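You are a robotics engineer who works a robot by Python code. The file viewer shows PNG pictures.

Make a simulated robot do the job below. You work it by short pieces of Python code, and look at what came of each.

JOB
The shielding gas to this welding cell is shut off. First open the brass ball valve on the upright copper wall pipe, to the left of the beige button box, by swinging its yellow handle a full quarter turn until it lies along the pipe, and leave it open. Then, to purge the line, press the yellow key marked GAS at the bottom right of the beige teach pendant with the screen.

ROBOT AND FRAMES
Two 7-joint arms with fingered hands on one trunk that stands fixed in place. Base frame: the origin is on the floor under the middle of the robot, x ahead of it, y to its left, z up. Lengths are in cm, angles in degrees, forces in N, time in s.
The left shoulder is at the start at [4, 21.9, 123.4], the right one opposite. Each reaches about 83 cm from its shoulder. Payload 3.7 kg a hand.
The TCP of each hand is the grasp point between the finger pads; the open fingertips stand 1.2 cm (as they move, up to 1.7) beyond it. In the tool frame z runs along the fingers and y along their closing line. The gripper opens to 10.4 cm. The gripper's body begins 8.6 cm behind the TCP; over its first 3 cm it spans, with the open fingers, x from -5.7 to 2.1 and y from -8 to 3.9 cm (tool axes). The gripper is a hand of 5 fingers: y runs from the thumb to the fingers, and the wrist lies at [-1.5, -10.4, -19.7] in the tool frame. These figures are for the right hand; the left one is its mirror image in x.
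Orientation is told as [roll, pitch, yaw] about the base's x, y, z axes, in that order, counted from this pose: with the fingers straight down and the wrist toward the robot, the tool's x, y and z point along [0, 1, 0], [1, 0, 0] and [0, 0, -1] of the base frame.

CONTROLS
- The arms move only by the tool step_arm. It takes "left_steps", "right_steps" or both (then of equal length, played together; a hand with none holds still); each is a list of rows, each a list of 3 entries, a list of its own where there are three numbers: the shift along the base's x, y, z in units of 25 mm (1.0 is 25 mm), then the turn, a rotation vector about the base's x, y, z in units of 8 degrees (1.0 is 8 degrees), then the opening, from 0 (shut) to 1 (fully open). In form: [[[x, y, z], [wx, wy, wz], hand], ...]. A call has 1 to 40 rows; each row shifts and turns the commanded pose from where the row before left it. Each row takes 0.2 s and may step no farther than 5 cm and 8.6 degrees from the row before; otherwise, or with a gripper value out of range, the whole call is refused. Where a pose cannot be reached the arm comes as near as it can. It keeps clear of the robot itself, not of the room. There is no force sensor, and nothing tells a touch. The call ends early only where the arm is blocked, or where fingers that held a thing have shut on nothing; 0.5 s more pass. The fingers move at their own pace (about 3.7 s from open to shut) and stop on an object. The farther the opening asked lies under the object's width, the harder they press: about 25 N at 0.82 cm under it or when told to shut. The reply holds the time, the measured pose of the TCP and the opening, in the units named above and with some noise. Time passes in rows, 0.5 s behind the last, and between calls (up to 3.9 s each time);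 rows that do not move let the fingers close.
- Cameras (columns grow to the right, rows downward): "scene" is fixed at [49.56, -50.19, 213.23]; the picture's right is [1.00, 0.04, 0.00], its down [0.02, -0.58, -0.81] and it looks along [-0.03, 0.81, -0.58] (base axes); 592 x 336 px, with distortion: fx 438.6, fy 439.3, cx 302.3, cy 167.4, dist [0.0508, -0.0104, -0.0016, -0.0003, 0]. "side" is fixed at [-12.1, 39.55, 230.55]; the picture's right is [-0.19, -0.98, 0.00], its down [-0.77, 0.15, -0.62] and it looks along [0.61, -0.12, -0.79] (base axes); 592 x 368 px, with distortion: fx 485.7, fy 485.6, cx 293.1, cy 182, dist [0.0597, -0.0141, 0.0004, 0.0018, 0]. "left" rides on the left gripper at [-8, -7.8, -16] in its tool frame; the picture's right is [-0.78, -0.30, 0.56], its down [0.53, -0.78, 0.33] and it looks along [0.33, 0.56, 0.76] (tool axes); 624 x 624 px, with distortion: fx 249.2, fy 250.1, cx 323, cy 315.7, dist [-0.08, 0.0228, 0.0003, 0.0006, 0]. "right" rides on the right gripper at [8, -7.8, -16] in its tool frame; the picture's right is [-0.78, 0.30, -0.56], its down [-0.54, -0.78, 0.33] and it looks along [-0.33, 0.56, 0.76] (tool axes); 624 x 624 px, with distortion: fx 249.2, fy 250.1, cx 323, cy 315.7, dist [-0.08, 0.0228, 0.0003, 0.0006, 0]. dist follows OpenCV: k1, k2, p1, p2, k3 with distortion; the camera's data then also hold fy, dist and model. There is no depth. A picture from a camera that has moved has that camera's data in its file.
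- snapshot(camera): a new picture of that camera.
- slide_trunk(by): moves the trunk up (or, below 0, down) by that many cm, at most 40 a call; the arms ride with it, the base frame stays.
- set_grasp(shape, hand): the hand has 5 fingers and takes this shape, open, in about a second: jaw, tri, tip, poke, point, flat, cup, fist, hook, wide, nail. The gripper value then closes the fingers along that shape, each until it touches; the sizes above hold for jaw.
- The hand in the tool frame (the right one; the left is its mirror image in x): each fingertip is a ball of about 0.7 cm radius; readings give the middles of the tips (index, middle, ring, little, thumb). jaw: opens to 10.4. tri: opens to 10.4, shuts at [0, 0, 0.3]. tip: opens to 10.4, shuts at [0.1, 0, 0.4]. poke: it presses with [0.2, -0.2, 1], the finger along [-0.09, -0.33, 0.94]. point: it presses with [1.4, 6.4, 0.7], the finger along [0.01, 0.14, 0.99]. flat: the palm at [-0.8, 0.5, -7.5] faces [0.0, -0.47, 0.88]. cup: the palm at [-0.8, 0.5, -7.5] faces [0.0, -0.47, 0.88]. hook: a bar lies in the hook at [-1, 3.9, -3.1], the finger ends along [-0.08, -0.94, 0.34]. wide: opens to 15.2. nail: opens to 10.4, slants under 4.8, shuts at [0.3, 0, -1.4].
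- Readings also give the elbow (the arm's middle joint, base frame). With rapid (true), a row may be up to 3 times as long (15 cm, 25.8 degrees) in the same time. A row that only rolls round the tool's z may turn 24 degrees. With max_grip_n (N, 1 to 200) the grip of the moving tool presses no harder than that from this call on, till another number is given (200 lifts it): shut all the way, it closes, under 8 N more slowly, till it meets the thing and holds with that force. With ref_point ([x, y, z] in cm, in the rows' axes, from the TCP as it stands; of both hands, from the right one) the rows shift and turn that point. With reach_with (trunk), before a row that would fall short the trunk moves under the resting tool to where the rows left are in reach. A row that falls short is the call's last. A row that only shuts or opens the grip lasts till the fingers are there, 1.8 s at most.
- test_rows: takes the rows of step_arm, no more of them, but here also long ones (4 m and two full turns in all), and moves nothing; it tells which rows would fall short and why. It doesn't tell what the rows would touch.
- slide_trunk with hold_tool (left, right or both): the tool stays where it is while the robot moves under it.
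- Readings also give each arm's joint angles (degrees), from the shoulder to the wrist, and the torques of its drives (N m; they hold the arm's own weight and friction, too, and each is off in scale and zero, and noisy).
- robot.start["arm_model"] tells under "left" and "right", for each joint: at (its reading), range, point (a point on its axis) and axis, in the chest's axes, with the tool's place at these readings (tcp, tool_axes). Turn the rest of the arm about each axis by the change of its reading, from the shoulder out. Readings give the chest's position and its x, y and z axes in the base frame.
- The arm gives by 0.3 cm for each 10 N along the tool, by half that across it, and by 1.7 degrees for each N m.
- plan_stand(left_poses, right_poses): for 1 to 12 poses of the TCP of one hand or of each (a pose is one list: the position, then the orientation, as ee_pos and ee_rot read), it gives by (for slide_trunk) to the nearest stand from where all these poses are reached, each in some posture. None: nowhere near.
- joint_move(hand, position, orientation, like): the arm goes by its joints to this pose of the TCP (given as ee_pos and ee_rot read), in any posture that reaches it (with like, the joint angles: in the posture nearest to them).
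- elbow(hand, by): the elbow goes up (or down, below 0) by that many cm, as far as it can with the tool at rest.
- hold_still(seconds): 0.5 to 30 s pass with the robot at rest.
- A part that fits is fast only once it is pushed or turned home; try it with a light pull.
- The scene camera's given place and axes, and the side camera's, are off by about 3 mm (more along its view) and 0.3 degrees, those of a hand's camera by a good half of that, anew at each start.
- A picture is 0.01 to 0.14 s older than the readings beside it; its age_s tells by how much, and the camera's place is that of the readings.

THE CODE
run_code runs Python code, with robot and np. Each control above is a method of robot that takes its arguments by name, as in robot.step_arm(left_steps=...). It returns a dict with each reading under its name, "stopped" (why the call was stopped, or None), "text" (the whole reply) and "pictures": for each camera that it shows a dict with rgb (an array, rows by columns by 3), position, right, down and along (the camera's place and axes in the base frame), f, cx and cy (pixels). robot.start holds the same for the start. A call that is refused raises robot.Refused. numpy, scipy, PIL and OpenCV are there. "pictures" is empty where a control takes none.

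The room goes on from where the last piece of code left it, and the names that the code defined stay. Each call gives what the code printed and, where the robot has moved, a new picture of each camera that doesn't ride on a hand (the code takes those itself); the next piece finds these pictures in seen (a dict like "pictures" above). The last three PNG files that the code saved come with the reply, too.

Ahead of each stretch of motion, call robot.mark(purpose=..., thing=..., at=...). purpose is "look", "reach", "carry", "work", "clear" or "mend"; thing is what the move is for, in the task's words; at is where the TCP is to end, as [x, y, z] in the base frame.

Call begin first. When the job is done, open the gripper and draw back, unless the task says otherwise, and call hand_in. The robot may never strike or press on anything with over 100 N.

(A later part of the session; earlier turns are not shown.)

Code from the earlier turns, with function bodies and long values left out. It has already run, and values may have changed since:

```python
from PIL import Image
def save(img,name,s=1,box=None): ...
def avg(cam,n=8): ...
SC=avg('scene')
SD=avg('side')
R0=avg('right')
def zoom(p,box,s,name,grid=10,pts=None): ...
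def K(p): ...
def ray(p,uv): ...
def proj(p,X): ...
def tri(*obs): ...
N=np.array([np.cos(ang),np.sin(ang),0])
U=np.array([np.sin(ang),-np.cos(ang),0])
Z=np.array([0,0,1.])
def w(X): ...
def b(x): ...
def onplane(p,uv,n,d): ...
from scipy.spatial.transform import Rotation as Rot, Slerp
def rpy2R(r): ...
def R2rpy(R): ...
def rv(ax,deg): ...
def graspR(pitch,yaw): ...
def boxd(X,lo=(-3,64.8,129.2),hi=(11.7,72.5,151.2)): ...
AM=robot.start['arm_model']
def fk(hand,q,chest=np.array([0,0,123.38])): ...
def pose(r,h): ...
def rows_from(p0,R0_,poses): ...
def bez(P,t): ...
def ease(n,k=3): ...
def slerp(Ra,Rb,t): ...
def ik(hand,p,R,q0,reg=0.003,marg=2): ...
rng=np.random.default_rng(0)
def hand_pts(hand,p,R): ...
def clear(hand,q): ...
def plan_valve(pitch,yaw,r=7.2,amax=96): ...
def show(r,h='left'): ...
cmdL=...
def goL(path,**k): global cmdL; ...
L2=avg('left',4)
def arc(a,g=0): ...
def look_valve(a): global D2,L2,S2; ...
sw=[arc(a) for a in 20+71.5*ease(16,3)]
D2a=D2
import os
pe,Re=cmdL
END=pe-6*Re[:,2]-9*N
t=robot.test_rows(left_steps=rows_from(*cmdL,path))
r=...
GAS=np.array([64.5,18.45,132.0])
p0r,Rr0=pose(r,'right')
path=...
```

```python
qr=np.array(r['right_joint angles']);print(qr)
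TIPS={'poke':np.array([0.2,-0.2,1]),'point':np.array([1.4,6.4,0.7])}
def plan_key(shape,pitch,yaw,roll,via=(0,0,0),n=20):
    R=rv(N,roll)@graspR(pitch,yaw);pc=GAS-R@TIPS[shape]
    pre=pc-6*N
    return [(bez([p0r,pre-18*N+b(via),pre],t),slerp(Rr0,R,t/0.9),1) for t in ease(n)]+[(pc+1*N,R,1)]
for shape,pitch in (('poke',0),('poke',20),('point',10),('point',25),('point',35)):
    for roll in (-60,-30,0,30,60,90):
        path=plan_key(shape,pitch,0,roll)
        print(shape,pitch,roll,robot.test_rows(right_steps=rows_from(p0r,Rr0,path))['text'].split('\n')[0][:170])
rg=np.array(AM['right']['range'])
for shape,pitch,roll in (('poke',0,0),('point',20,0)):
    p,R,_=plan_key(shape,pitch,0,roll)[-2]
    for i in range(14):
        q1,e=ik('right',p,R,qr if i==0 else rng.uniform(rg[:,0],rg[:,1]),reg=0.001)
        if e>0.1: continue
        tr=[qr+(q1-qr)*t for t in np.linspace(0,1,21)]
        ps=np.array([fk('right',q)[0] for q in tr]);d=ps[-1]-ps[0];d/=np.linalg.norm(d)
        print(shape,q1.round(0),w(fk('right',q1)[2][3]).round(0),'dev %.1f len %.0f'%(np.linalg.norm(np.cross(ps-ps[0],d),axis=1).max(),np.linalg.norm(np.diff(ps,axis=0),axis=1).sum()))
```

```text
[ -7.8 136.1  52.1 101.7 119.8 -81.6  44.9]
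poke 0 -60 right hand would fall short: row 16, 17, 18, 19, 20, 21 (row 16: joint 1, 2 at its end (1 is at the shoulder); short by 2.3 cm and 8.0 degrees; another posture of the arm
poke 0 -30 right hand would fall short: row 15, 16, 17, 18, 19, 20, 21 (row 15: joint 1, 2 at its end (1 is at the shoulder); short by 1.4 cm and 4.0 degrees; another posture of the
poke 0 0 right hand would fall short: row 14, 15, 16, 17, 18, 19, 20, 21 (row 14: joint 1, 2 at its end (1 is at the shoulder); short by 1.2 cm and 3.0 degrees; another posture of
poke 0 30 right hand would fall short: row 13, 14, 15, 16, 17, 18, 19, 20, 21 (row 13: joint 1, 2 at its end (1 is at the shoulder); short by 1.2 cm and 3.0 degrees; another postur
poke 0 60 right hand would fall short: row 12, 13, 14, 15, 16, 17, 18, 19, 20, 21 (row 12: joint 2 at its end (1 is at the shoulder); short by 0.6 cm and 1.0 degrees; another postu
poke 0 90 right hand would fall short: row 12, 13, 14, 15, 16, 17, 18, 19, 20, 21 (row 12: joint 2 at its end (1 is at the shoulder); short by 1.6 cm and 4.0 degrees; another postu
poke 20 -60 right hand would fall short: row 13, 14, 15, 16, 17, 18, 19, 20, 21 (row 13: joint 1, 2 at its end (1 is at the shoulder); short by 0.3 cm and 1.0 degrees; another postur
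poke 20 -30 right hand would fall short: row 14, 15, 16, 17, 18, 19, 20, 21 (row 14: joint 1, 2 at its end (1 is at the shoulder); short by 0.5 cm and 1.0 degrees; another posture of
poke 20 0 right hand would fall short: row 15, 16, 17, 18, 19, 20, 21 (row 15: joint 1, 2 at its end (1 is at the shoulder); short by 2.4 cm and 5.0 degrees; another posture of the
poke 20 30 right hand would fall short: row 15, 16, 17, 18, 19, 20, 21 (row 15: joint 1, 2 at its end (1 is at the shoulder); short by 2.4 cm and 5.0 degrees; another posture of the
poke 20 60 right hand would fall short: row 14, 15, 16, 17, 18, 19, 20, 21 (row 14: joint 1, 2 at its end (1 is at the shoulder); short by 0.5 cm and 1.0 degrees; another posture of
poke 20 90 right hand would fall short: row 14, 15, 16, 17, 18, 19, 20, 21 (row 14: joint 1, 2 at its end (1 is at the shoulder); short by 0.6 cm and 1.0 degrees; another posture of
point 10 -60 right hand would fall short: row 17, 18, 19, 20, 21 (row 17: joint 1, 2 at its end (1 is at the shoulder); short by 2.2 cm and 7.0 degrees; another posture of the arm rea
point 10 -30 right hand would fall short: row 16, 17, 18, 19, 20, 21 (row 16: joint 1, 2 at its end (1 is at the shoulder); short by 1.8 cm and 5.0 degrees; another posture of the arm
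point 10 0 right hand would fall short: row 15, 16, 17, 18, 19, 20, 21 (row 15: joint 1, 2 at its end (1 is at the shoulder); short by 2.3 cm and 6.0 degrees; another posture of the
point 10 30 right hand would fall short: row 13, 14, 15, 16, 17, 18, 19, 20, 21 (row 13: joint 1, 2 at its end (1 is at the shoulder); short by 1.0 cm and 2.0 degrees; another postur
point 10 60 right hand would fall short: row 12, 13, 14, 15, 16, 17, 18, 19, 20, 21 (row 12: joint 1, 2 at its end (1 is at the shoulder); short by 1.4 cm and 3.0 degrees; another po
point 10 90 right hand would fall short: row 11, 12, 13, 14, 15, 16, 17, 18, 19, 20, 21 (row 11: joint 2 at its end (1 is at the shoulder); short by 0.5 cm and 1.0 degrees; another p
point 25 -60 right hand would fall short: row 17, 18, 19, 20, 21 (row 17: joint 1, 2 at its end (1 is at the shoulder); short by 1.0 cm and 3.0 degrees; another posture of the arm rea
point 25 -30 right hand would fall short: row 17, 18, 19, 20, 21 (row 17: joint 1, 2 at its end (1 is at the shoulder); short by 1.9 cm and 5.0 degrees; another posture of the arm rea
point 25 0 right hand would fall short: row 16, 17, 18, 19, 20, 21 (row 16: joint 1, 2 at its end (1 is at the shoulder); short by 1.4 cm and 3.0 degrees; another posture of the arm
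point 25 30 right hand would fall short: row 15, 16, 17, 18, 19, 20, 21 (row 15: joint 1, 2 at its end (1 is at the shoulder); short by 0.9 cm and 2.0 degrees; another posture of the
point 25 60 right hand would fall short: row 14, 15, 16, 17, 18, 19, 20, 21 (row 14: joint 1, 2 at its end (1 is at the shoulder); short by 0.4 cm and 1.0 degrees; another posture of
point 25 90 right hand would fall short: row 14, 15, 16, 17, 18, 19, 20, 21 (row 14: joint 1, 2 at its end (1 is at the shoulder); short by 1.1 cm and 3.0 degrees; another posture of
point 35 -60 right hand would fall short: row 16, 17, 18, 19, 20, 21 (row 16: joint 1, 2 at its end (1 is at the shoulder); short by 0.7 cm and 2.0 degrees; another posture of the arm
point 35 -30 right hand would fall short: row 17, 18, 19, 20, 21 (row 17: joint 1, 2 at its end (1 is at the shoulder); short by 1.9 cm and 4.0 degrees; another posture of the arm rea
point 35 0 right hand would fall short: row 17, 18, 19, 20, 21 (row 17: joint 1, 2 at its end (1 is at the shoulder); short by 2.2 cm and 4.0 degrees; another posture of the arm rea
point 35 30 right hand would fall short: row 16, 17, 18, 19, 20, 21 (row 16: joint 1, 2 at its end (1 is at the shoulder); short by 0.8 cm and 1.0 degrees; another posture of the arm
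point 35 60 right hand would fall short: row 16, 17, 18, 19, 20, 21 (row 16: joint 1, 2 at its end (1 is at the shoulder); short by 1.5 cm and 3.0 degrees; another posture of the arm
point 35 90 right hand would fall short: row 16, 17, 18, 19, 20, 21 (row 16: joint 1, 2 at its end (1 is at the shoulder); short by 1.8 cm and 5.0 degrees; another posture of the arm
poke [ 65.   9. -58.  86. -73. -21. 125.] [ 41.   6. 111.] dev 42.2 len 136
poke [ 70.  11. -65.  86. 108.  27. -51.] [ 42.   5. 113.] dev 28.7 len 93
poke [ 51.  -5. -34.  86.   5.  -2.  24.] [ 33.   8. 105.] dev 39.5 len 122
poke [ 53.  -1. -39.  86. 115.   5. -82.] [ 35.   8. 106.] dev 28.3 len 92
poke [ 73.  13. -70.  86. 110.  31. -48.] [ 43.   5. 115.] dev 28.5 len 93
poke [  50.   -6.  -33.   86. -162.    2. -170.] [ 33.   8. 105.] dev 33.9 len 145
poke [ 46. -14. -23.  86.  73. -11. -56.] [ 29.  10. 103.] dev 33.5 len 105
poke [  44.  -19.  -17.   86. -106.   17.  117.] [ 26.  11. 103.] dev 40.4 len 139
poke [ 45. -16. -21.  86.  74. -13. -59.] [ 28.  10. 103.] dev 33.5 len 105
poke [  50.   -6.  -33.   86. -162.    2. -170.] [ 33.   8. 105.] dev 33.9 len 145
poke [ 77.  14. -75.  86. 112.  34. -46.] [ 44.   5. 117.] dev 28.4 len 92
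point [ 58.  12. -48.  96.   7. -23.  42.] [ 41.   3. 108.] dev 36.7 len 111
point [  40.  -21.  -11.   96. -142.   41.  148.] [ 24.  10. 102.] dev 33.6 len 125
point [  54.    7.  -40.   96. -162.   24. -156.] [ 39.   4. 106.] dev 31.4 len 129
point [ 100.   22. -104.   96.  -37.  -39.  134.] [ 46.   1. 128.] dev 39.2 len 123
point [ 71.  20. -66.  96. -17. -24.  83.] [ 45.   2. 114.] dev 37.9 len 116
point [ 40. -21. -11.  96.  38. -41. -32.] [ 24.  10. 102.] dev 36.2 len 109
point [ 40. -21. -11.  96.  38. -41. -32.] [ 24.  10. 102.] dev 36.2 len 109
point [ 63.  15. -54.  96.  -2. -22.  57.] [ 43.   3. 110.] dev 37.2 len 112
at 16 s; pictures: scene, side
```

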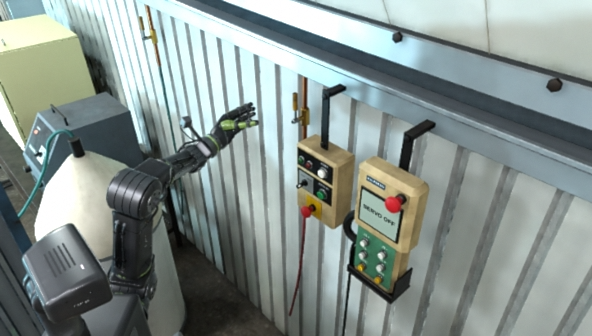

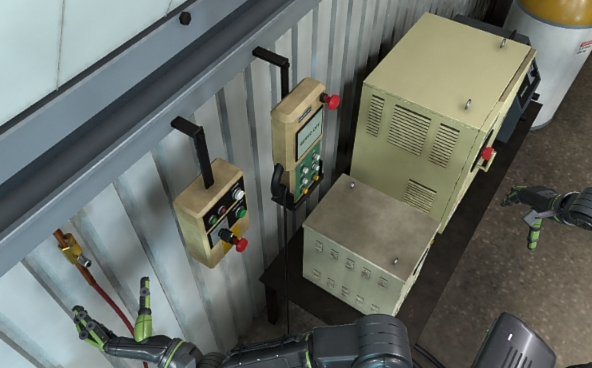

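```python
pl0,Rl1=cmdL
def plan_keyL(shape,pitch,yaw,roll,n=22):
    R=rv(-Z,yaw)@rv(-N,roll)@graspR(pitch,0);pc=GAS-R@(TIPS[shape]*[-1,1,1])
    pre=pc-6*N
    return [(bez([pl0,b([-18,45,147]),pre-14*N-8*U,pre],t),slerp(Rl1,R,t/0.9),1) for t in ease(n)]+[(pc+1*N,R,1)]
for shape,pitch in (('poke',0),('point',15),('point',30)):
  for yaw in (0,20):
    for roll in (-45,0,45,90):
        path=plan_keyL(shape,pitch,yaw,roll)
        print(shape,pitch,yaw,roll,robot.test_rows(left_steps=rows_from(pl0,Rl1,path))['text'].split('\n')[0][:170])
from scipy.optimize import minimize
def seg(qa,qb,n=9):
    F=[fk('right',qa+(qb-qa)*t) for t in np.linspace(0,1,n)]
    L=sum(np.linalg.norm(a[0]-c[0]) for a,c in zip(F[:-1],F[1:]))
    A=sum(np.degrees(np.linalg.norm(Rot.from_matrix(a[1]@c[1].T).as_rotvec())) for a,c in zip(F[:-1],F[1:]))
    return L,A,F
for shape,pitch,roll in (('poke',0,0),('point',15,0)):
  pT,RT,_=plan_key(shape,pitch,0,roll)[-2]
  for j2 in (75,60,45):
    def cost(q):
        L,A,F=seg(qr,q,7);p,R,_=F[-1]
        return L+np.linalg.norm(pT-p)+0.15*(A+np.degrees(np.linalg.norm(Rot.from_matrix(RT@R.T).as_rotvec())))
    bd=[(a+8,c-8) for a,c in rg];bd[1]=(0,j2);bd[0]=(30,120)
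    s=minimize(cost,np.array([50,j2,-20,120,110,-30,0.]),bounds=bd,method='L-BFGS-B',options={'maxiter':40})
    L,A,F=seg(qr,s.x);print(shape,j2,s.x.round(0),'L %.0f A %.0f rest %.0f'%(L,A,np.linalg.norm(pT-F[-1][0])),F[4][0].round(0),F[-1][0].round(0),R2rpy(F[-1][1]).round(0))
```

```text
poke 0 0 -45 left hand would fall short: row 6, 7, 8, 9, 10, 11, 12, 13, 14, 15, 16, 17, 18, 19, 20, 21, 22, 23 (row 6: joint 4 at its end (1 is at the shoulder); short by 3.3 cm and 
poke 0 0 0 left hand would fall short: row 6, 7, 8, 9, 10, 11, 12, 13, 14, 15, 16, 17, 18, 19, 20, 21, 22, 23 (row 6: joint 4, 7 at its end (1 is at the shoulder); short by 3.1 cm a
poke 0 0 45 left hand would fall short: row 4, 5, 6, 7, 8, 9, 10, 11, 12, 13, 14, 15, 16, 17, 18, 19, 20, 21, 22, 23 (row 4: the arm would meet the robot's body; short by 2.5 cm and 
poke 0 0 90 left hand would fall short: row 4, 5, 6, 7, 8, 9, 10, 11, 12, 13, 14, 15, 16, 17, 18, 19, 20, 21, 22, 23 (row 4: the arm would meet the robot's body; short by 3.5 cm and 
poke 0 20 -45 left hand would fall short: row 5, 6, 7, 8, 9, 10, 11, 12, 13, 14, 15, 16, 17, 18, 19, 20, 21, 22, 23 (row 5: the arm would meet the robot's body; short by 1.2 cm and 3.0
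poke 0 20 0 left hand would fall short: row 6, 7, 8, 9, 10, 11, 12, 13, 14, 15, 16, 17, 18, 19, 20, 21, 22, 23 (row 6: joint 4 at its end (1 is at the shoulder); short by 3.5 cm and 
poke 0 20 45 left hand would fall short: row 5, 6, 7, 8, 9, 10, 11, 12, 13, 14, 15, 16, 17, 18, 19, 20, 21, 22, 23 (row 5: the arm would meet the robot's body; short by 3.2 cm and 3.0
poke 0 20 90 left hand would fall short: row 4, 5, 6, 7, 8, 9, 10, 11, 12, 13, 14, 15, 16, 17, 18, 19, 20, 21, 22, 23 (row 4: the arm would meet the robot's body; short by 2.9 cm and 
point 15 0 -45 left hand would fall short: row 6, 7, 8, 9, 10, 11, 12, 13, 14, 15, 16, 17, 18, 19, 20, 21, 22, 23 (row 6: joint 4 at its end (1 is at the shoulder); short by 2.5 cm and 
point 15 0 0 left hand would fall short: row 6, 7, 8, 9, 10, 11, 12, 13, 14, 15, 16, 17, 18, 19, 20, 21, 22, 23 (row 6: joint 4 at its end (1 is at the shoulder); short by 3.0 cm and 
point 15 0 45 left hand would fall short: row 4, 5, 6, 7, 8, 9, 10, 11, 12, 13, 14, 15, 16, 17, 18, 19, 20, 21, 22, 23 (row 4: the arm would meet the robot's body; short by 2.4 cm and 
point 15 0 90 left hand would fall short: row 4, 5, 6, 7, 8, 9, 10, 11, 12, 13, 14, 15, 16, 17, 18, 19, 20, 21, 22, 23 (row 4: the arm would meet the robot's body; short by 3.3 cm and 
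point 15 20 -45 left hand would fall short: row 5, 6, 7, 8, 9, 10, 11, 12, 13, 14, 15, 16, 17, 18, 19, 20, 21, 22, 23 (row 5: the arm would meet the robot's body; short by 1.0 cm and 2.0
point 15 20 0 left hand would fall short: row 6, 7, 8, 9, 10, 11, 12, 13, 14, 15, 16, 17, 18, 19, 20, 21, 22, 23 (row 6: joint 4 at its end (1 is at the shoulder); short by 3.2 cm and 
point 15 20 45 left hand would fall short: row 5, 6, 7, 8, 9, 10, 11, 12, 13, 14, 15, 16, 17, 18, 19, 20, 21, 22, 23 (row 5: the arm would meet the robot's body; short by 1.5 cm and 1.0
point 15 20 90 left hand would fall short: row 4, 5, 6, 7, 8, 9, 10, 11, 12, 13, 14, 15, 16, 17, 18, 19, 20, 21, 22, 23 (row 4: the arm would meet the robot's body; short by 2.4 cm and 
point 30 0 -45 left hand would fall short: row 6, 7, 8, 9, 10, 11, 12, 13, 14, 15, 16, 17, 18, 19, 20, 21, 22, 23 (row 6: joint 4 at its end (1 is at the shoulder); short by 0.9 cm and 
point 30 0 0 left hand would fall short: row 6, 7, 8, 9, 10, 11, 12, 13, 14, 15, 16, 17, 18, 19, 20, 21, 22, 23 (row 6: joint 4 at its end (1 is at the shoulder); short by 1.8 cm and 
point 30 0 45 left hand would fall short: row 4, 5, 6, 7, 8, 9, 10, 11, 12, 13, 14, 15, 16, 17, 18, 19, 20, 21, 22, 23 (row 4: the arm would meet the robot's body; short by 2.1 cm and 
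point 30 0 90 left hand would fall short: row 4, 5, 6, 7, 8, 9, 10, 11, 12, 13, 14, 15, 16, 17, 18, 19, 20, 21, 22, 23 (row 4: the arm would meet the robot's body; short by 3.0 cm and 
point 30 20 -45 left hand would fall short: row 6, 7, 8, 9, 10, 11, 12, 13, 14, 15, 16, 17, 18, 19, 20, 21, 22, 23 (row 6: joint 4 at its end (1 is at the shoulder); short by 1.6 cm and 
point 30 20 0 left hand would fall short: row 6, 7, 8, 9, 10, 11, 12, 13, 14, 15, 16, 17, 18, 19, 20, 21, 22, 23 (row 6: joint 4 at its end (1 is at the shoulder); short by 2.0 cm and 
point 30 20 45 left hand would fall short: row 6, 7, 8, 9, 10, 11, 12, 13, 14, 15, 16, 17, 18, 19, 20, 21, 22, 23 (row 6: the arm would meet the robot's body; short by 2.5 cm and 2.0 de
point 30 20 90 left hand would fall short: row 4, 5, 6, 7, 8, 9, 10, 11, 12, 13, 14, 15, 16, 17, 18, 19, 20, 21, 22, 23 (row 4: the arm would meet the robot's body; short by 2.3 cm and 
poke 75 [ 30.  75. -10. 136. 156.  13. -60.] L 10 A 104 rest 36 [ 40. -22. 135.] [ 43. -18. 137.] [ 38. -81.   5.]
poke 60 [ 30.  60. -13. 136. 156.  15. -75.] L 14 A 112 rest 34 [ 41. -23. 134.] [ 44. -16. 136.] [ 82. -85. -40.]
poke 45 [ 31.  45. -18. 136. 156.  22. -87.] L 19 A 117 rest 31 [ 42. -24. 134.] [ 45. -13. 135.] [109. -79. -70.]
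point 75 [ 30.  75. -14. 135. 156.   9. -64.] L 13 A 99 rest 33 [ 40. -22. 133.] [ 43. -17. 133.] [ 11. -77.  33.]
point 60 [ 30.  60. -19. 136. 156.  18. -76.] L 17 A 106 rest 31 [ 42. -23. 133.] [ 45. -15. 132.] [ 55. -80. -14.]
point 45 [ 30.  45.  33. 134.  95. -54.   4.] L 18 A 86 rest 45 [ 37. -31. 136.] [ 36. -24. 139.] [  0. -75.  45.]
at 16 s; pictures: scene, side
```

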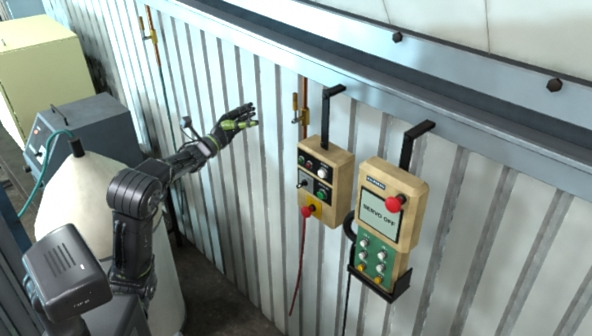

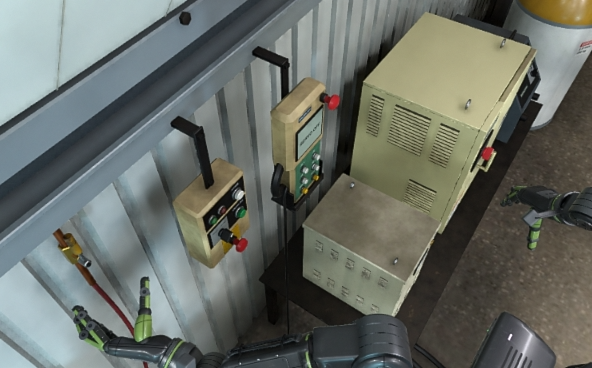

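```python
pT,RT,_=plan_key('poke',-10,-3,0)[-2];print(pT,R2rpy(RT))
cands={}
for j2,j4 in ((40,130),(30,125),(20,120)):
    def cost(q):
        L,A,F=seg(qr,q,7);p,R,_=F[-1]
        return L+1.1*np.linalg.norm(pT-p)+0.2*(A+1.3*np.degrees(np.linalg.norm(Rot.from_matrix(RT@R.T).as_rotvec())))
    bd=[(a+8,c-8) for a,c in rg];bd[1]=(0,j2);bd[0]=(10,120);bd[4]=(-135,135);bd[3]=(20,j4);bd[5]=(20,100)
    s=minimize(cost,np.array([35,j2,-25,j4,120,30,-60.]),bounds=bd,method='L-BFGS-B',options={'maxiter':60})
    L,A,F=seg(qr,s.x);print(j2,s.x.round(0),'L %.0f A %.0f rest %.0f'%(L,A,np.linalg.norm(pT-F[-1][0])),[f[0].round(0).tolist() for f in F[::2]],R2rpy(F[-1][1]).round(0),'elbow',F[-1][2][3])
    cands[j2]=s.x
    q=s.x;pm,Rm,_=F[-1]
    for t in (.25,.5,.75,1,1.2):
        q,e=ik('right',pm+(pT-pm)*t if t<=1 else pT+7*N,slerp(Rm,RT,t),q);print('   ',q.round(0),round(e,2),fk('right',q)[2][3])
```

```text
[ 59.69  13.35 132.03] [-177.   -80.  -135.4]
40 [ 37.  40. -27. 130. 135.  20. -72.] L 30 A 112 rest 27 [[38.0, -22.0, 138.0], [41.0, -28.0, 135.0], [45.0, -27.0, 132.0], [48.0, -20.0, 132.0], [47.0, -10.0, 136.0]] [136. -79. -94.] elbow [ 20.41 -41.6  104.75]
    [ 41.  27. -33. 121. 127.  15. -75.] 0.0 [ 24.06 -35.38 102.9 ]
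    [ 40.  10. -30. 109. 118.   4. -79.] 0.0 [ 25.55 -26.64 100.66]
    [ 39.  -8. -21.  95. 118. -12. -95.] 0.0 [ 25.17 -16.55 100.44]
    [  43.  -21.  -14.   78.  124.  -24. -113.] 0.0 [ 25.53 -10.09 103.37]
    [  58.  -21.  -20.   52.  162.  -29. -146.] 0.03 [ 29.79  -9.9  109.44]
30 [ 40.  30. -32. 125. 135.  20. -80.] L 39 A 111 rest 22 [[38.0, -22.0, 138.0], [42.0, -29.0, 134.0], [46.0, -28.0, 131.0], [50.0, -20.0, 131.0], [49.0, -6.0, 135.0]] [135. -79. -93.] elbow [ 23.21 -36.86 103.12]
    [ 41.  19. -33. 116. 127.  13. -81.] 0.0 [ 25.13 -30.97 101.61]
    [ 40.   4. -28. 105. 121.   1. -87.] 0.0 [ 25.52 -23.12 100.18]
    [ 40. -10. -21.  92. 121. -13. -99.] 0.0 [ 25.21 -15.45 100.76]
    [  43.  -21.  -14.   78.  124.  -24. -113.] 0.0 [ 25.53 -10.09 103.37]
    [  58.  -21.  -20.   52.  162.  -29. -146.] 0.03 [ 29.79  -9.9  109.44]
20 [ 40.  20. -33. 120. 135.  20. -88.] L 47 A 110 rest 18 [[38.0, -22.0, 138.0], [42.0, -30.0, 134.0], [48.0, -30.0, 130.0], [53.0, -19.0, 129.0], [51.0, -2.0, 134.0]] [130. -78. -89.] elbow [ 24.71 -31.73 101.52]
    [ 40.  10. -32. 111. 128.  11. -89.] 0.0 [ 25.45 -26.58 100.56]
    [ 46.  10. -39. 101.  93.  14. -52.] 0.01 [ 27.8  -26.03 102.91]
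    [ 56.  10. -51.  90.  79.  23. -33.] 0.0 [ 30.7  -25.97 106.85]
    [ 64.   7. -59.  78.  71.  30. -20.] 0.0 [ 32.75 -23.81 110.25]
    [ 73.  -5. -66.  51.  64.  39.  -5.] 0.0 [ 34.25 -17.33 115.19]
at 16 s; pictures: none, as the robot has not moved
```

```python
for pm in ([48,-8,134],[50,-4,134]):
  for yw in (0,15):
    for like in ([50,40,-45,125,110,35,-45],[62,42,-60,125,115,42,-40]):
        Rm=rv(-Z,yw)@graspR(-5,-3);pm=np.array(pm,float)
        qm,e=ik('right',pm,Rm,np.array(like,float))
        L,A,F=seg(qr,qm);print(pm,yw,qm.round(0),round(e,2),'L %.0f A %.0f rest %.0f'%(L,A,np.linalg.norm(pT-pm)),F[4][0].round(0),'elbow',F[-1][2][3].round(0))
        q=qm
        for t in (.25,.5,.75,1,1.2):
            q,e=ik('right',pm+(pT-pm)*t if t<=1 else pT+7*N,slerp(Rm,RT,t),q)
        print('     end',q.round(0),round(e,2),fk('right',q)[2][3])
```

```text
[ 48.  -8. 134.] 0 [ 50.  50. -45. 123. 101.  22. -32.] 0.0 L 44 A 104 rest 24 [ 48. -32. 131.] elbow [ 21. -45. 111.]
     end [ 76.  -4. -71.  51.  71.  41.  -7.] 0.0 [ 34.56 -17.74 116.22]
[ 48.  -8. 134.] 0 [ 62.  56. -60. 123. 101.  31. -28.] 0.0 L 45 A 104 rest 24 [ 49. -33. 132.] elbow [ 21. -47. 115.]
     end [ 79.  -3. -78.  51.  78.  45.  -8.] 0.0 [ 34.92 -18.14 117.65]
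[ 48.  -8. 134.] 15 [ 56.  50. -54. 130. 126.  39. -69.] 0.0 L 36 A 106 rest 24 [ 47. -28. 132.] elbow [ 23. -45. 112.]
     end [ 78.  -3. -77.  51.  77.  44.  -8.] 0.0 [ 34.84 -18.06 117.3 ]
[ 48.  -8. 134.] 15 [ 65.  53. -65. 130. 124.  45. -63.] 0.0 L 37 A 104 rest 24 [ 48. -29. 133.] elbow [ 23. -46. 116.]
     end [ 80.  -3. -82.  51.  83.  47.  -9.] 0.0 [ 35.08 -18.29 118.5 ]
[ 50.  -4. 134.] 0 [ 54.  42. -49. 118. 105.  21. -41.] 0.0 L 51 A 105 rest 20 [ 49. -33. 131.] elbow [ 25. -42. 110.]
     end [ 76.  -4. -72.  51.  71.  42.  -7.] 0.0 [ 34.58 -17.76 116.29]
[ 50.  -4. 134.] 0 [ 65.  47. -62. 118. 105.  31. -36.] 0.0 L 52 A 105 rest 20 [ 50. -34. 132.] elbow [ 25. -44. 115.]
     end [ 79.  -3. -78.  51.  79.  45.  -8.] 0.0 [ 34.92 -18.14 117.67]
[ 50.  -4. 134.] 15 [ 59.  41. -58. 125. 127.  41. -74.] 0.0 L 44 A 105 rest 20 [ 49. -30. 132.] elbow [ 26. -41. 112.]
     end [ 78.  -3. -77.  51.  77.  44.  -8.] 0.0 [ 34.87 -18.09 117.42]
[ 50.  -4. 134.] 15 [ 68.  44. -68. 125. 125.  47. -67.] 0.0 L 45 A 104 rest 20 [ 49. -30. 133.] elbow [ 26. -43. 115.]
     end [ 81.  -3. -83.  51.  83.  47.  -9.] 0.0 [ 35.11 -18.31 118.64]
at 16 s; pictures: none, as the robot has not moved
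```

```python
for uv in ((387,488),(408,466),(420,491),(418,573),(437,543),(470,622),(482,622)):
    print(uv,onplane(R0,uv,Z,0).round(0),onplane(R0,uv,Z,25).round(0))
pm=np.array([48,-8,134.]);Rm=rv(-Z,15)@graspR(-5,-3)
qm,e=ik('right',pm,Rm,np.array([56,50,-54,130,126,39,-69.]))
L,A,F=seg(qr,qm)
for f in F: print(f[0].round(0),'elbow',f[2][3].round(0),proj(SD,f[2][3]).round(0),proj(R0,f[2][3]).round(0),w(f[0]).round(0))
print(R2rpy(Rm))
```

```text
(387, 488) [  45. -180.    0.] [  43. -153.   25.]
(408, 466) [  66. -201.    0.] [  60. -170.   25.]
(420, 491) [  52. -219.    0.] [  48. -186.   25.]
(418, 573) [   0. -225.    0.] [   5. -190.   25.]
(437, 543) [  21. -246.    0.] [  22. -208.   25.]
(470, 622) [ -19. -290.    0.] [ -11. -245.   25.]
(482, 622) [ -18. -307.    0.] [ -10. -259.   25.]
[ 38. -22. 138.] elbow [  8. -43. 147.] [[739. 320.]] [[3067997. 8927592.]] [ 43.  12. 138.]
[ 41. -26. 137.] elbow [  5. -47. 143.] [[758. 341.]] [[ 64552. 216817.]] [ 47.  10. 137.]
[ 43. -29. 135.] elbow [  4. -50. 138.] [[760. 358.]] [[ 4564. 17485.]] [ 51.  10. 135.]
[ 45. -30. 134.] elbow [  4. -53. 132.] [[748. 367.]] [[ 879. 3116.]] [ 53.  11. 134.]
[ 47. -28. 132.] elbow [  5. -54. 126.] [[725. 368.]] [[ 459. 1209.]] [ 54.  14. 132.]
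[ 49. -25. 132.] elbow [  8. -53. 120.] [[696. 361.]] [[376. 809.]] [ 52.  17. 132.]
[ 50. -20. 132.] elbow [ 12. -52. 116.] [[664. 350.]] [[346. 673.]] [ 50.  21. 132.]
[ 50. -14. 133.] elbow [ 17. -49. 113.] [[632. 335.]] [[328. 600.]] [ 45.  25. 133.]
[ 48.  -8. 134.] elbow [ 23. -45. 112.] [[602. 319.]] [[315. 549.]] [ 39.  29. 134.]
[-177.   -85.  -150.4]
at 16 s; pictures: none, as the robot has not moved
```

```python
robot.mark(purpose='reach',thing='yellow key marked GAS on the teach pendant',at=(pT+6*N).tolist())
r=robot.set_grasp(shape='poke',hand='right');show(r,'right')
try:
    r=robot.joint_move(hand='right',position=pm.tolist(),orientation=R2rpy(Rm).tolist(),like=qm.tolist());show(r,'right');print(r['text'][:300])
    p1,R1=pose(r,'right')
    path=[(bez([p1,pT-10*N,pT],t),slerp(R1,RT,t/0.9),1) for t in ease(10)]
    print(robot.test_rows(right_steps=rows_from(p1,R1,path+[(pT+3.5*N,RT,1),(pT+7.3*N,RT,1)]))['text'])
    R1p=avg('right',4);save(R1p['rgb'],'a.png',2)
except robot.Refused as ex: print('refused',ex)
```

```text
None 17.9 pos [38.33, -22.01, 137.62] wall [ 42.59  11.84 137.62] rot [0.0, 0.0, 0.0] w 0.0
 q [-7.8, 136.1, 52.1, 101.7, 119.8, -81.6, 44.9] tau [5.79, 4.68, 5.16, -4.97, -0.58, 0.42, -0.02] elbow [ 36.42 -23.98 146.98] chest [0.11, -0.02, 123.3]
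 tips [[0.23, 0.51, 0.43], [-0.99, -0.33, -4.19], [-2.48, -0.73, -5.15], [-3.79, -0.91, -5.65], [1.23, 0.11, -3.83]]
refused it found no way there; nothing moved
at 18 s; pictures: scene, side
```

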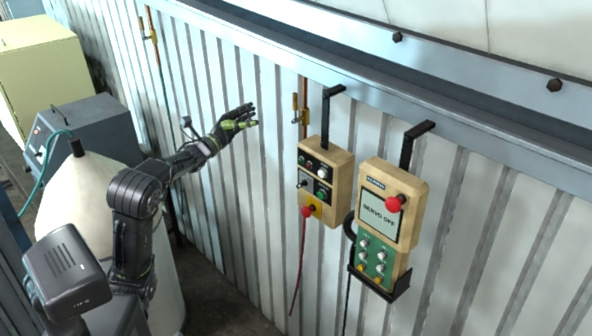

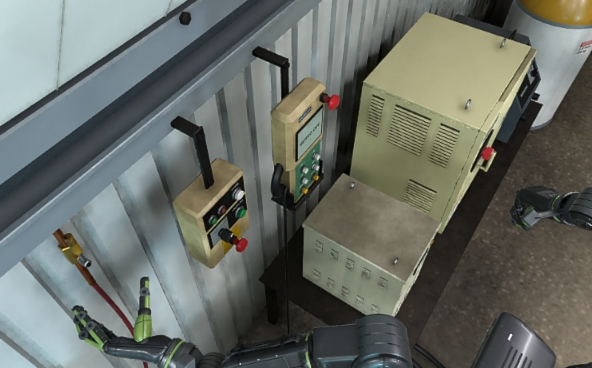

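```python
done=False
for pm,yw,pt in (([48,-8,131],15,-5),([47,-11,132],20,0),([46,-14,131],25,0),([48,-10,128],20,0),([45,-17,130],30,5),([46,-18,127],35,10)):
    pm=np.array(pm,float);Rm=rv(-Z,yw)@graspR(pt,-3)
    qm,e=ik('right',pm,Rm,np.array([48,52,-42,130,130,32,-69.]))
    L,A,F=seg(qr,qm);print(pm,qm.round(0),round(e,2),'L %.0f A %.0f'%(L,A),'minz',min(f[0][2] for f in F).round(1))
    try:
        r=robot.joint_move(hand='right',position=pm.tolist(),orientation=R2rpy(Rm).tolist(),like=qm.tolist());done=True;break
    except robot.Refused as ex: print('refused',ex)
if done:
    show(r,'right');print(r['text'][:200])
    p1,R1=pose(r,'right')
    path=[(bez([p1,pT-10*N,pT],t),slerp(R1,RT,t/0.9),1) for t in ease(10)]
    print(robot.test_rows(right_steps=rows_from(p1,R1,path+[(pT+3.5*N,RT,1),(pT+7.3*N,RT,1)]))['text'])
    R1p=avg('right',4);save(R1p['rgb'],'a.png',2)
```

```text
[ 48.  -8. 131.] [ 43.  45. -45. 130. 119.  33. -69.] 0.0 L 39 A 107 minz 128.2
refused it found no way there; nothing moved
[ 47. -11. 132.] [ 48.  54. -47. 137. 136.  41. -80.] 0.0 L 28 A 107 minz 131.8
solution.py:74: UserWarning: Gimbal lock detected. Setting third angle to zero since it is not possible to uniquely determine all angles.
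refused it found no way there; nothing moved
[ 46. -14. 131.] [ 43.  59. -44. 140. 133.  45. -79.] 0.0 L 23 A 110 minz 131.0
refused it found no way there; nothing moved
[ 48. -10. 128.] [ 41.  50. -47. 133. 124.  39. -75.] 0.0 L 35 A 104 minz 127.2
refused it found no way there; nothing moved
[ 45. -17. 130.] [ 50.  69. -52. 142. 137.  51. -75.] 1.38 L 20 A 107 minz 129.9
refused it found no way there; nothing moved
[ 46. -18. 127.] [ 50.  68. -56. 142. 140.  56. -80.] 1.57 L 21 A 107 minz 126.8
refused it found no way there; nothing moved
at 18 s; pictures: scene, side
```

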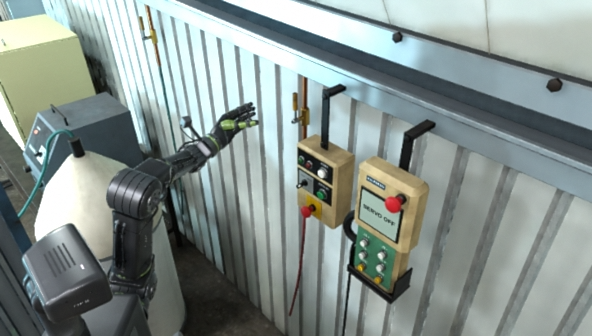

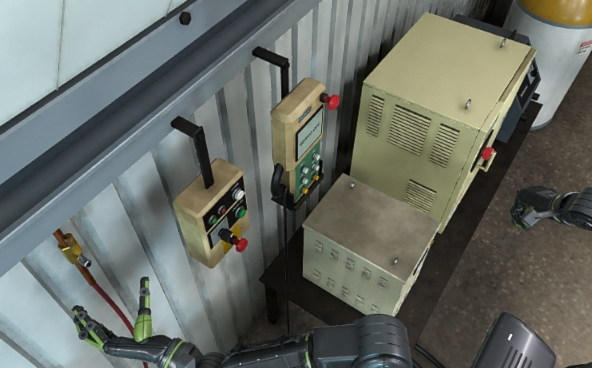

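```python
import time
p0r,Rr0=pose(r,'right')
def angd(A,B): return np.degrees(np.linalg.norm(Rot.from_matrix(A@B.T).as_rotvec()))
def resample(F,ds=3.5,da=7.5,k=3):
    c=np.r_[0,np.cumsum([max(np.linalg.norm(a[0]-b_[0])/ds,angd(a[1],b_[1])/da) for a,b_ in zip(F[:-1],F[1:])])]
    n=int(np.ceil(c[-1]))+k-1;out=[]
    for s in ease(n,k)*c[-1]:
        i=min(np.searchsorted(c,s)-1,len(F)-2);t=(s-c[i])/(c[i+1]-c[i])
        out.append((F[i][0]+(F[i+1][0]-F[i][0])*t,slerp(F[i][1],F[i+1][1],t),1))
    return out
def rbez(Rs,t):
    while len(Rs)>1: Rs=[slerp(a,c,t) for a,c in zip(Rs[:-1],Rs[1:])]
    return Rs[0]
def via_path(dp,rot):
    Rv=Rot.from_rotvec(np.radians(rot)).as_matrix()@Rr0
    F=[(bez([p0r,p0r+dp,pT-20*N,pT],t),rbez([Rr0,Rv,RT],min(1,t/0.9))) for t in np.linspace(0,1,41)]
    L=sum(np.linalg.norm(a[0]-c[0]) for a,c in zip(F[:-1],F[1:]));A=sum(angd(a[1],c[1]) for a,c in zip(F[:-1],F[1:]))
    return resample(F),L,A
t0=time.time();good=[]
for dp in ((5,-15,-5),(5,-25,-15),(0,-10,-25),(5,-35,-30)):
    for rot in ((0,-50,0),(45,-20,0),(70,-30,0),(45,-50,30),(20,-80,20)):
        path,L,A=via_path(np.array(dp,float),rot)
        tx=robot.test_rows(right_steps=rows_from(p0r,Rr0,path+[(pT+7.3*N,RT,1)]))['text'].split('\n')[0]
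        print(dp,rot,len(path),'L %.0f A %.0f'%(L,A),tx[tx.find('('):][:90] if '(' in tx else tx)
print(time.time()-t0)
```

```text
(5, -15, -5) (0, -50, 0) 19 L 49 A 112 (row 14: joint 1, 2 at its end (1 is at the shoulder); short by 0.6 cm and 1.0 degrees; an
(5, -15, -5) (45, -20, 0) 20 L 49 A 116 (row 15: joint 1, 2 at its end (1 is at the shoulder); short by 1.2 cm and 2.0 degrees; an
(5, -15, -5) (70, -30, 0) 21 L 49 A 124 (row 16: joint 1, 2 at its end (1 is at the shoulder); short by 1.2 cm and 2.0 degrees; an
(5, -15, -5) (45, -50, 30) 21 L 49 A 111 (row 17: joint 1, 2 at its end (1 is at the shoulder); short by 3.5 cm and 5.0 degrees; an
(5, -15, -5) (20, -80, 20) 22 L 49 A 110 (row 17: joint 1, 2 at its end (1 is at the shoulder); short by 1.7 cm and 2.0 degrees; an
(5, -25, -15) (0, -50, 0) 21 L 58 A 112 (row 10: joint 4 at its end (1 is at the shoulder); short by 2.3 cm and 4.0 degrees; anoth
(5, -25, -15) (45, -20, 0) 21 L 58 A 116 (row 16: joint 1, 2 at its end (1 is at the shoulder); short by 1.0 cm and 2.0 degrees; an
(5, -25, -15) (70, -30, 0) 22 L 58 A 124 every row is in reach
(5, -25, -15) (45, -50, 30) 22 L 58 A 111 every row is in reach
(5, -25, -15) (20, -80, 20) 23 L 58 A 110 every row is in reach
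(0, -10, -25) (0, -50, 0) 20 L 55 A 112 (row 6: joint 4 at its end (1 is at the shoulder); short by 1.0 cm and 4.0 degrees; anothe
(0, -10, -25) (45, -20, 0) 20 L 55 A 116 (row 15: joint 1, 2 at its end (1 is at the shoulder); short by 1.9 cm and 4.0 degrees; an
(0, -10, -25) (70, -30, 0) 21 L 55 A 124 every row is in reach
(0, -10, -25) (45, -50, 30) 21 L 55 A 111 every row is in reach
(0, -10, -25) (20, -80, 20) 22 L 55 A 110 (row 7: joint 4 at its end (1 is at the shoulder); short by 1.5 cm and 7.0 degrees; anothe
(5, -35, -30) (0, -50, 0) 24 L 70 A 112 (row 11: joint 4 at its end (1 is at the shoulder); short by 3.5 cm and 6.0 degrees; anoth
(5, -35, -30) (45, -20, 0) 24 L 70 A 116 every row is in reach
(5, -35, -30) (70, -30, 0) 24 L 70 A 124 every row is in reach
(5, -35, -30) (45, -50, 30) 24 L 70 A 111 every row is in reach
(5, -35, -30) (20, -80, 20) 25 L 70 A 110 every row is in reach
4.84162974357605
at 18 s; pictures: scene, side
```

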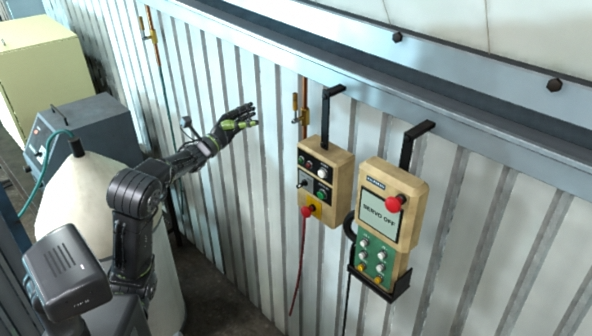

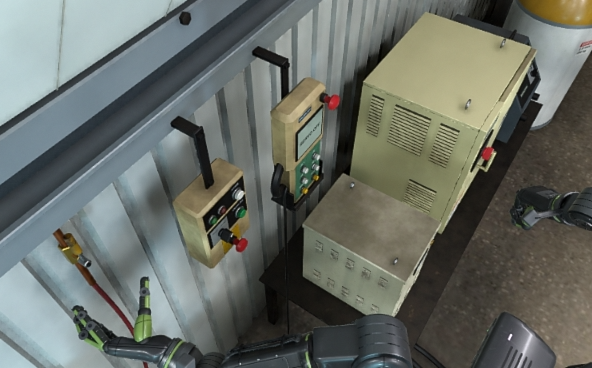

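```python
path,L,A=via_path(np.array((5,-20,-20.)),(50,-48,28))
tx=robot.test_rows(right_steps=rows_from(p0r,Rr0,path+[(pT+3.5*N,RT,1),(pT+7.3*N,RT,1)]))['text'];print(L,A,len(path),tx)
print('lowest wrist',min((p+R@[-1.5,-10.4,-19.7])[2] for p,R,g in path),'max u',max(w(p)[0] for p,R,g in path))
cmdR=(p0r,Rr0)
def goR(path,**k):
    global cmdR
    r=robot.step_arm(right_steps=rows_from(*cmdR,path),**k);cmdR=(path[-1][0].copy(),path[-1][1].copy());show(r,'right');print(' cmd',w(cmdR[0]),R2rpy(cmdR[1]));return r
if tx.startswith('every'):
    robot.mark(purpose='reach',thing='yellow key marked GAS on the teach pendant',at=pT.tolist())
    r=goR(path)
    R1p=avg('right',6);save(R1p['rgb'],'a.png',2)
```

```text
56.8751791302983 112.30342351516164 22 every row is in reach
right fingertips at the last pose, as now bent (base frame): [[65.0, 18.9, 132.7], [62.9, 14.9, 131.0], [63.4, 13.2, 130.6], [64.1, 12.0, 130.3], [61.5, 16.6, 131.6]]
lowest wrist 118.07602551411414 max u 48.4726989736777
None 23.4 pos [59.57, 13.48, 132.08] wall [ 32.23  51.88 132.08] rot [-176.3, -79.9, -135.8] w 0.0
 q [51.8, -3.5, -38.0, 78.5, 24.7, 17.0, 8.1] tau [14.01, -2.5, 4.39, 4.95, 0.01, 0.53, -0.02] elbow [ 34.15   8.07 105.16] chest [0.22, 0.23, 123.5]
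 tips [[0.15, 0.0, 0.22], [-0.87, -0.42, -4.7], [-2.46, -0.66, -5.52], [-3.73, -0.85, -6.1], [0.55, -0.32, -4.04]]
 cmd [ 32.4   51.87 132.03] [-177.   -80.  -135.4]
at 23 s; pictures: scene, side, a.png
```

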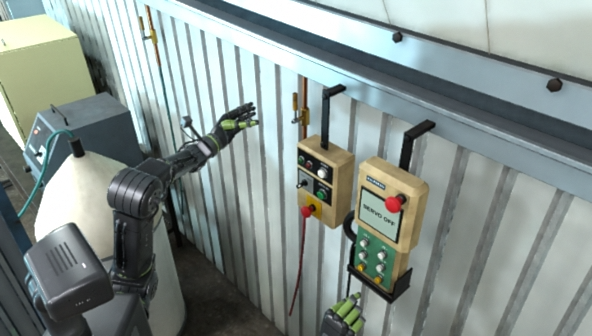

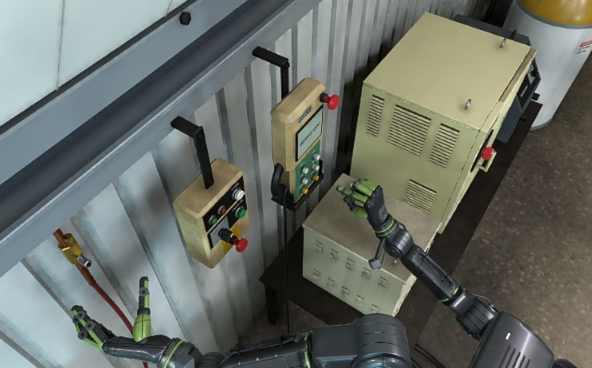

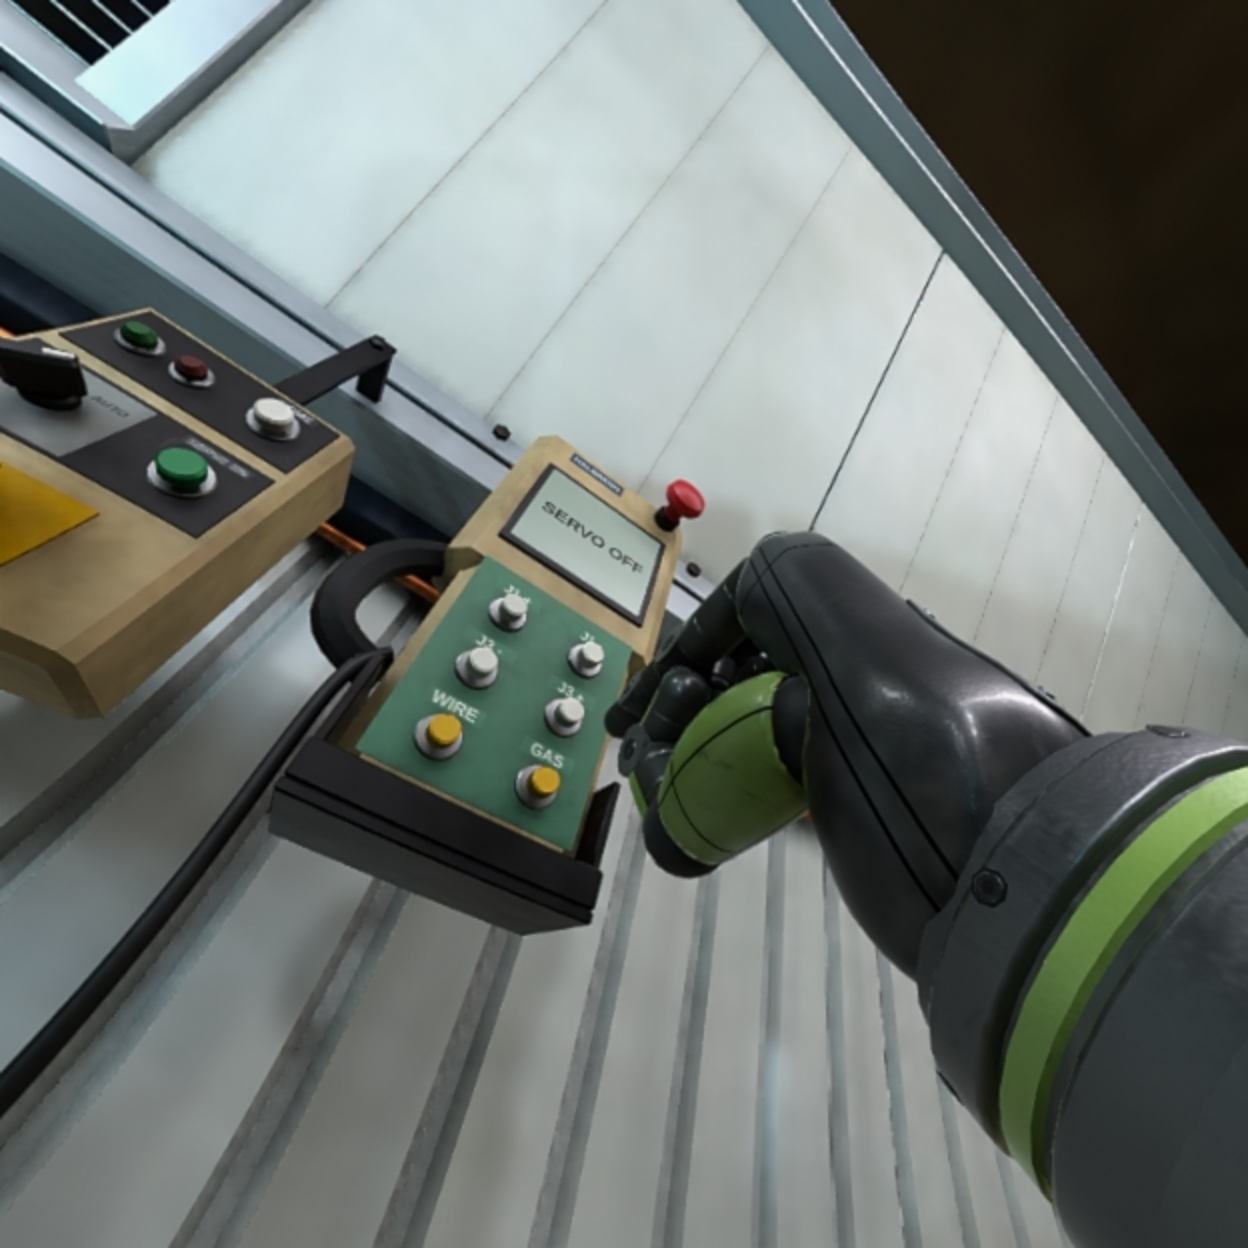

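```python
def meanread(h,n=10):
    rs=[robot.snapshot(camera=h) for i in range(n)]
    ks=[k for k in (h+'_ee_pos',h+'_fingertips',h+'_joint torques',h+'_joint angles') if k in rs[0]]
    out={k:np.mean([x[k] for x in rs],0) for k in ks}
    p=dict(rs[0]['pictures'][h])
    for k in ('position','right','down','along'): p[k]=np.mean([x['pictures'][h][k] for x in rs],0)
    p['rgb']=np.mean([x['pictures'][h]['rgb'] for x in rs],0).astype(np.uint8)
    return out,p
m,R1p=meanread('right');print(m)
pr,Rr=pose(r,'right')
tipc=pr+Rr@(m.get('right_fingertips',np.array(r['right_fingertips']))[0])
print('tip centre',w(tipc),'GAS',w(GAS))
pp=np.array([GAS,tipc,[60.81,22.16,132.01],[64.5,18.46,136.11]])
zoom(R1p,(200,320,340,430),8,'a.png',pts=proj(R1p,pp));print(proj(R1p,pp))
S3=avg('scene');D3=avg('side')
zoom(S3,(335,255,405,320),14,'b.png',pts=proj(SC,pp));zoom(D3,(295,155,365,210),14,'c.png',pts=proj(SD,pp))
```

```text
{}
tip centre [ 32.07  52.09 132.12] GAS [ 32.15  58.88 132.  ]
[[275.92 389.7 ]
 [313.31 362.28]
 [226.09 363.88]
 [288.44 354.98]]
at 23 s; pictures: a.png, b.png, c.png
```

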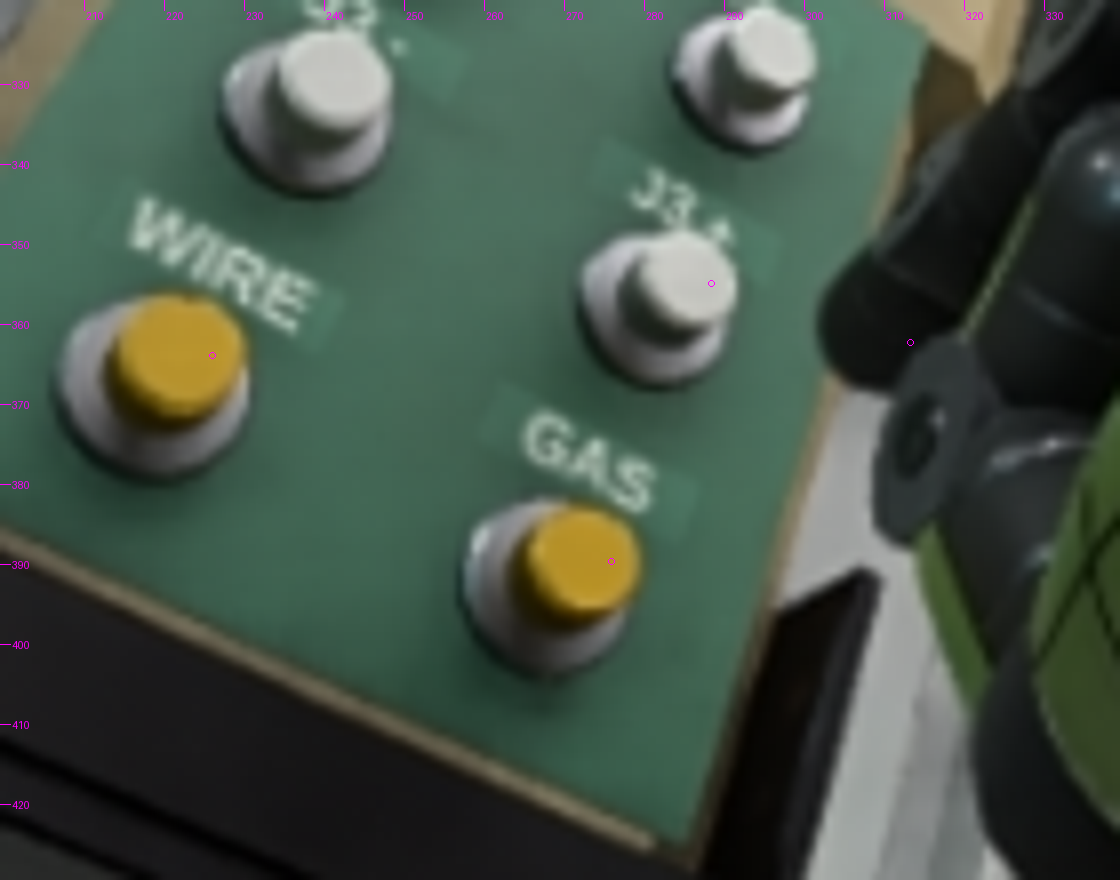

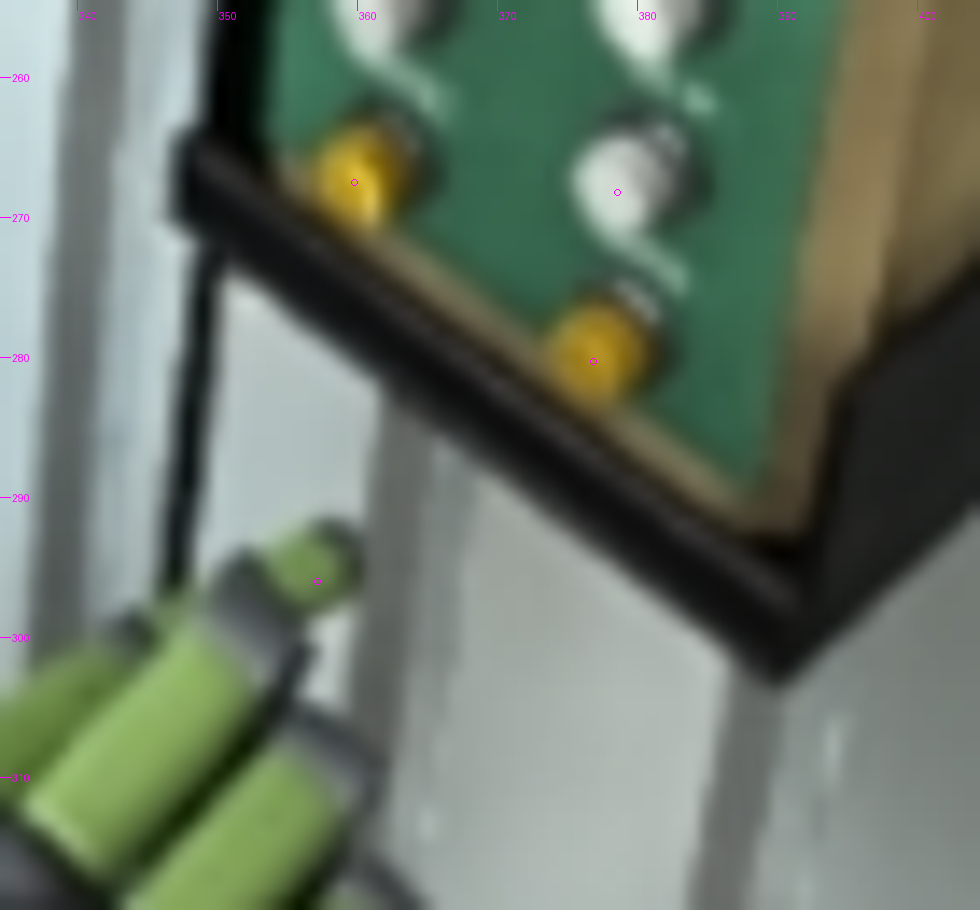

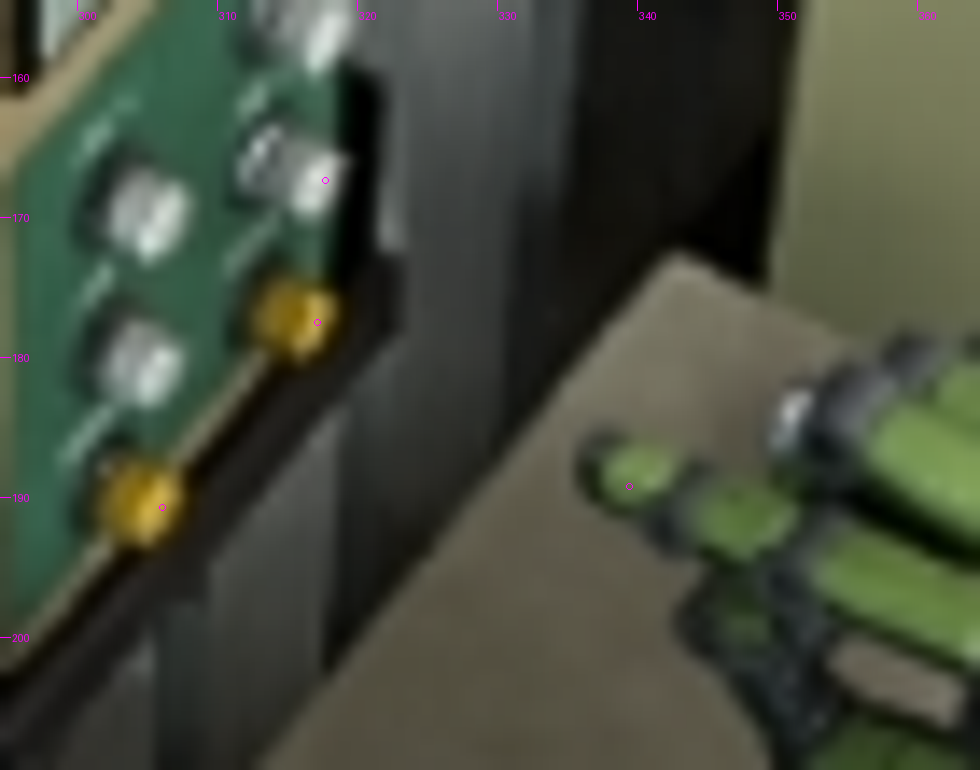

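```python
T,e=tri((SC,(357.7,294.6)),(SD,(338.6,188.2)),*[(R1p,(309.3,360.5))]*3);print(w(T),e)
G,e=tri((SC,(377,280.2)),(SD,(316.6,177.6)),*[(R1p,(272.4,389.3))]*3);print(w(G),e)
print('offset',w(G-T))
print('fixed only',w(tri((SC,(377,280.2)),(SD,(316.6,177.6)))[0]-tri((SC,(357.7,294.6)),(SD,(338.6,188.2)))[0]))
d=np.linalg.norm(G-R1p['position']);print('key dia',14.3/249*d*0.95,'tip r',7.5/249*np.linalg.norm(T-R1p['position']))
for h in (0.3,0.5,0.7,1.0,1.3): print(h,proj(R1p,G+h*N))
```

```text
[ 31.91  52.4  132.32] [0.08, 0.15, 0.07, 0.07, 0.07]
[ 31.94  59.04 131.95] [0.16, 0.13, 0.08, 0.08, 0.08]
offset [ 0.03  6.64 -0.37]
fixed only [ 0.08  6.7  -0.48]
key dia 1.3647803529041218 tip r 0.5927072843571689
0.3 [[271.87 390.56]]
0.5 [[271.02 391.15]]
0.7 [[270.17 391.73]]
1.0 [[268.92 392.58]]
1.3 [[267.7  393.42]]
at 23 s; pictures: none, as the robot has not moved
```

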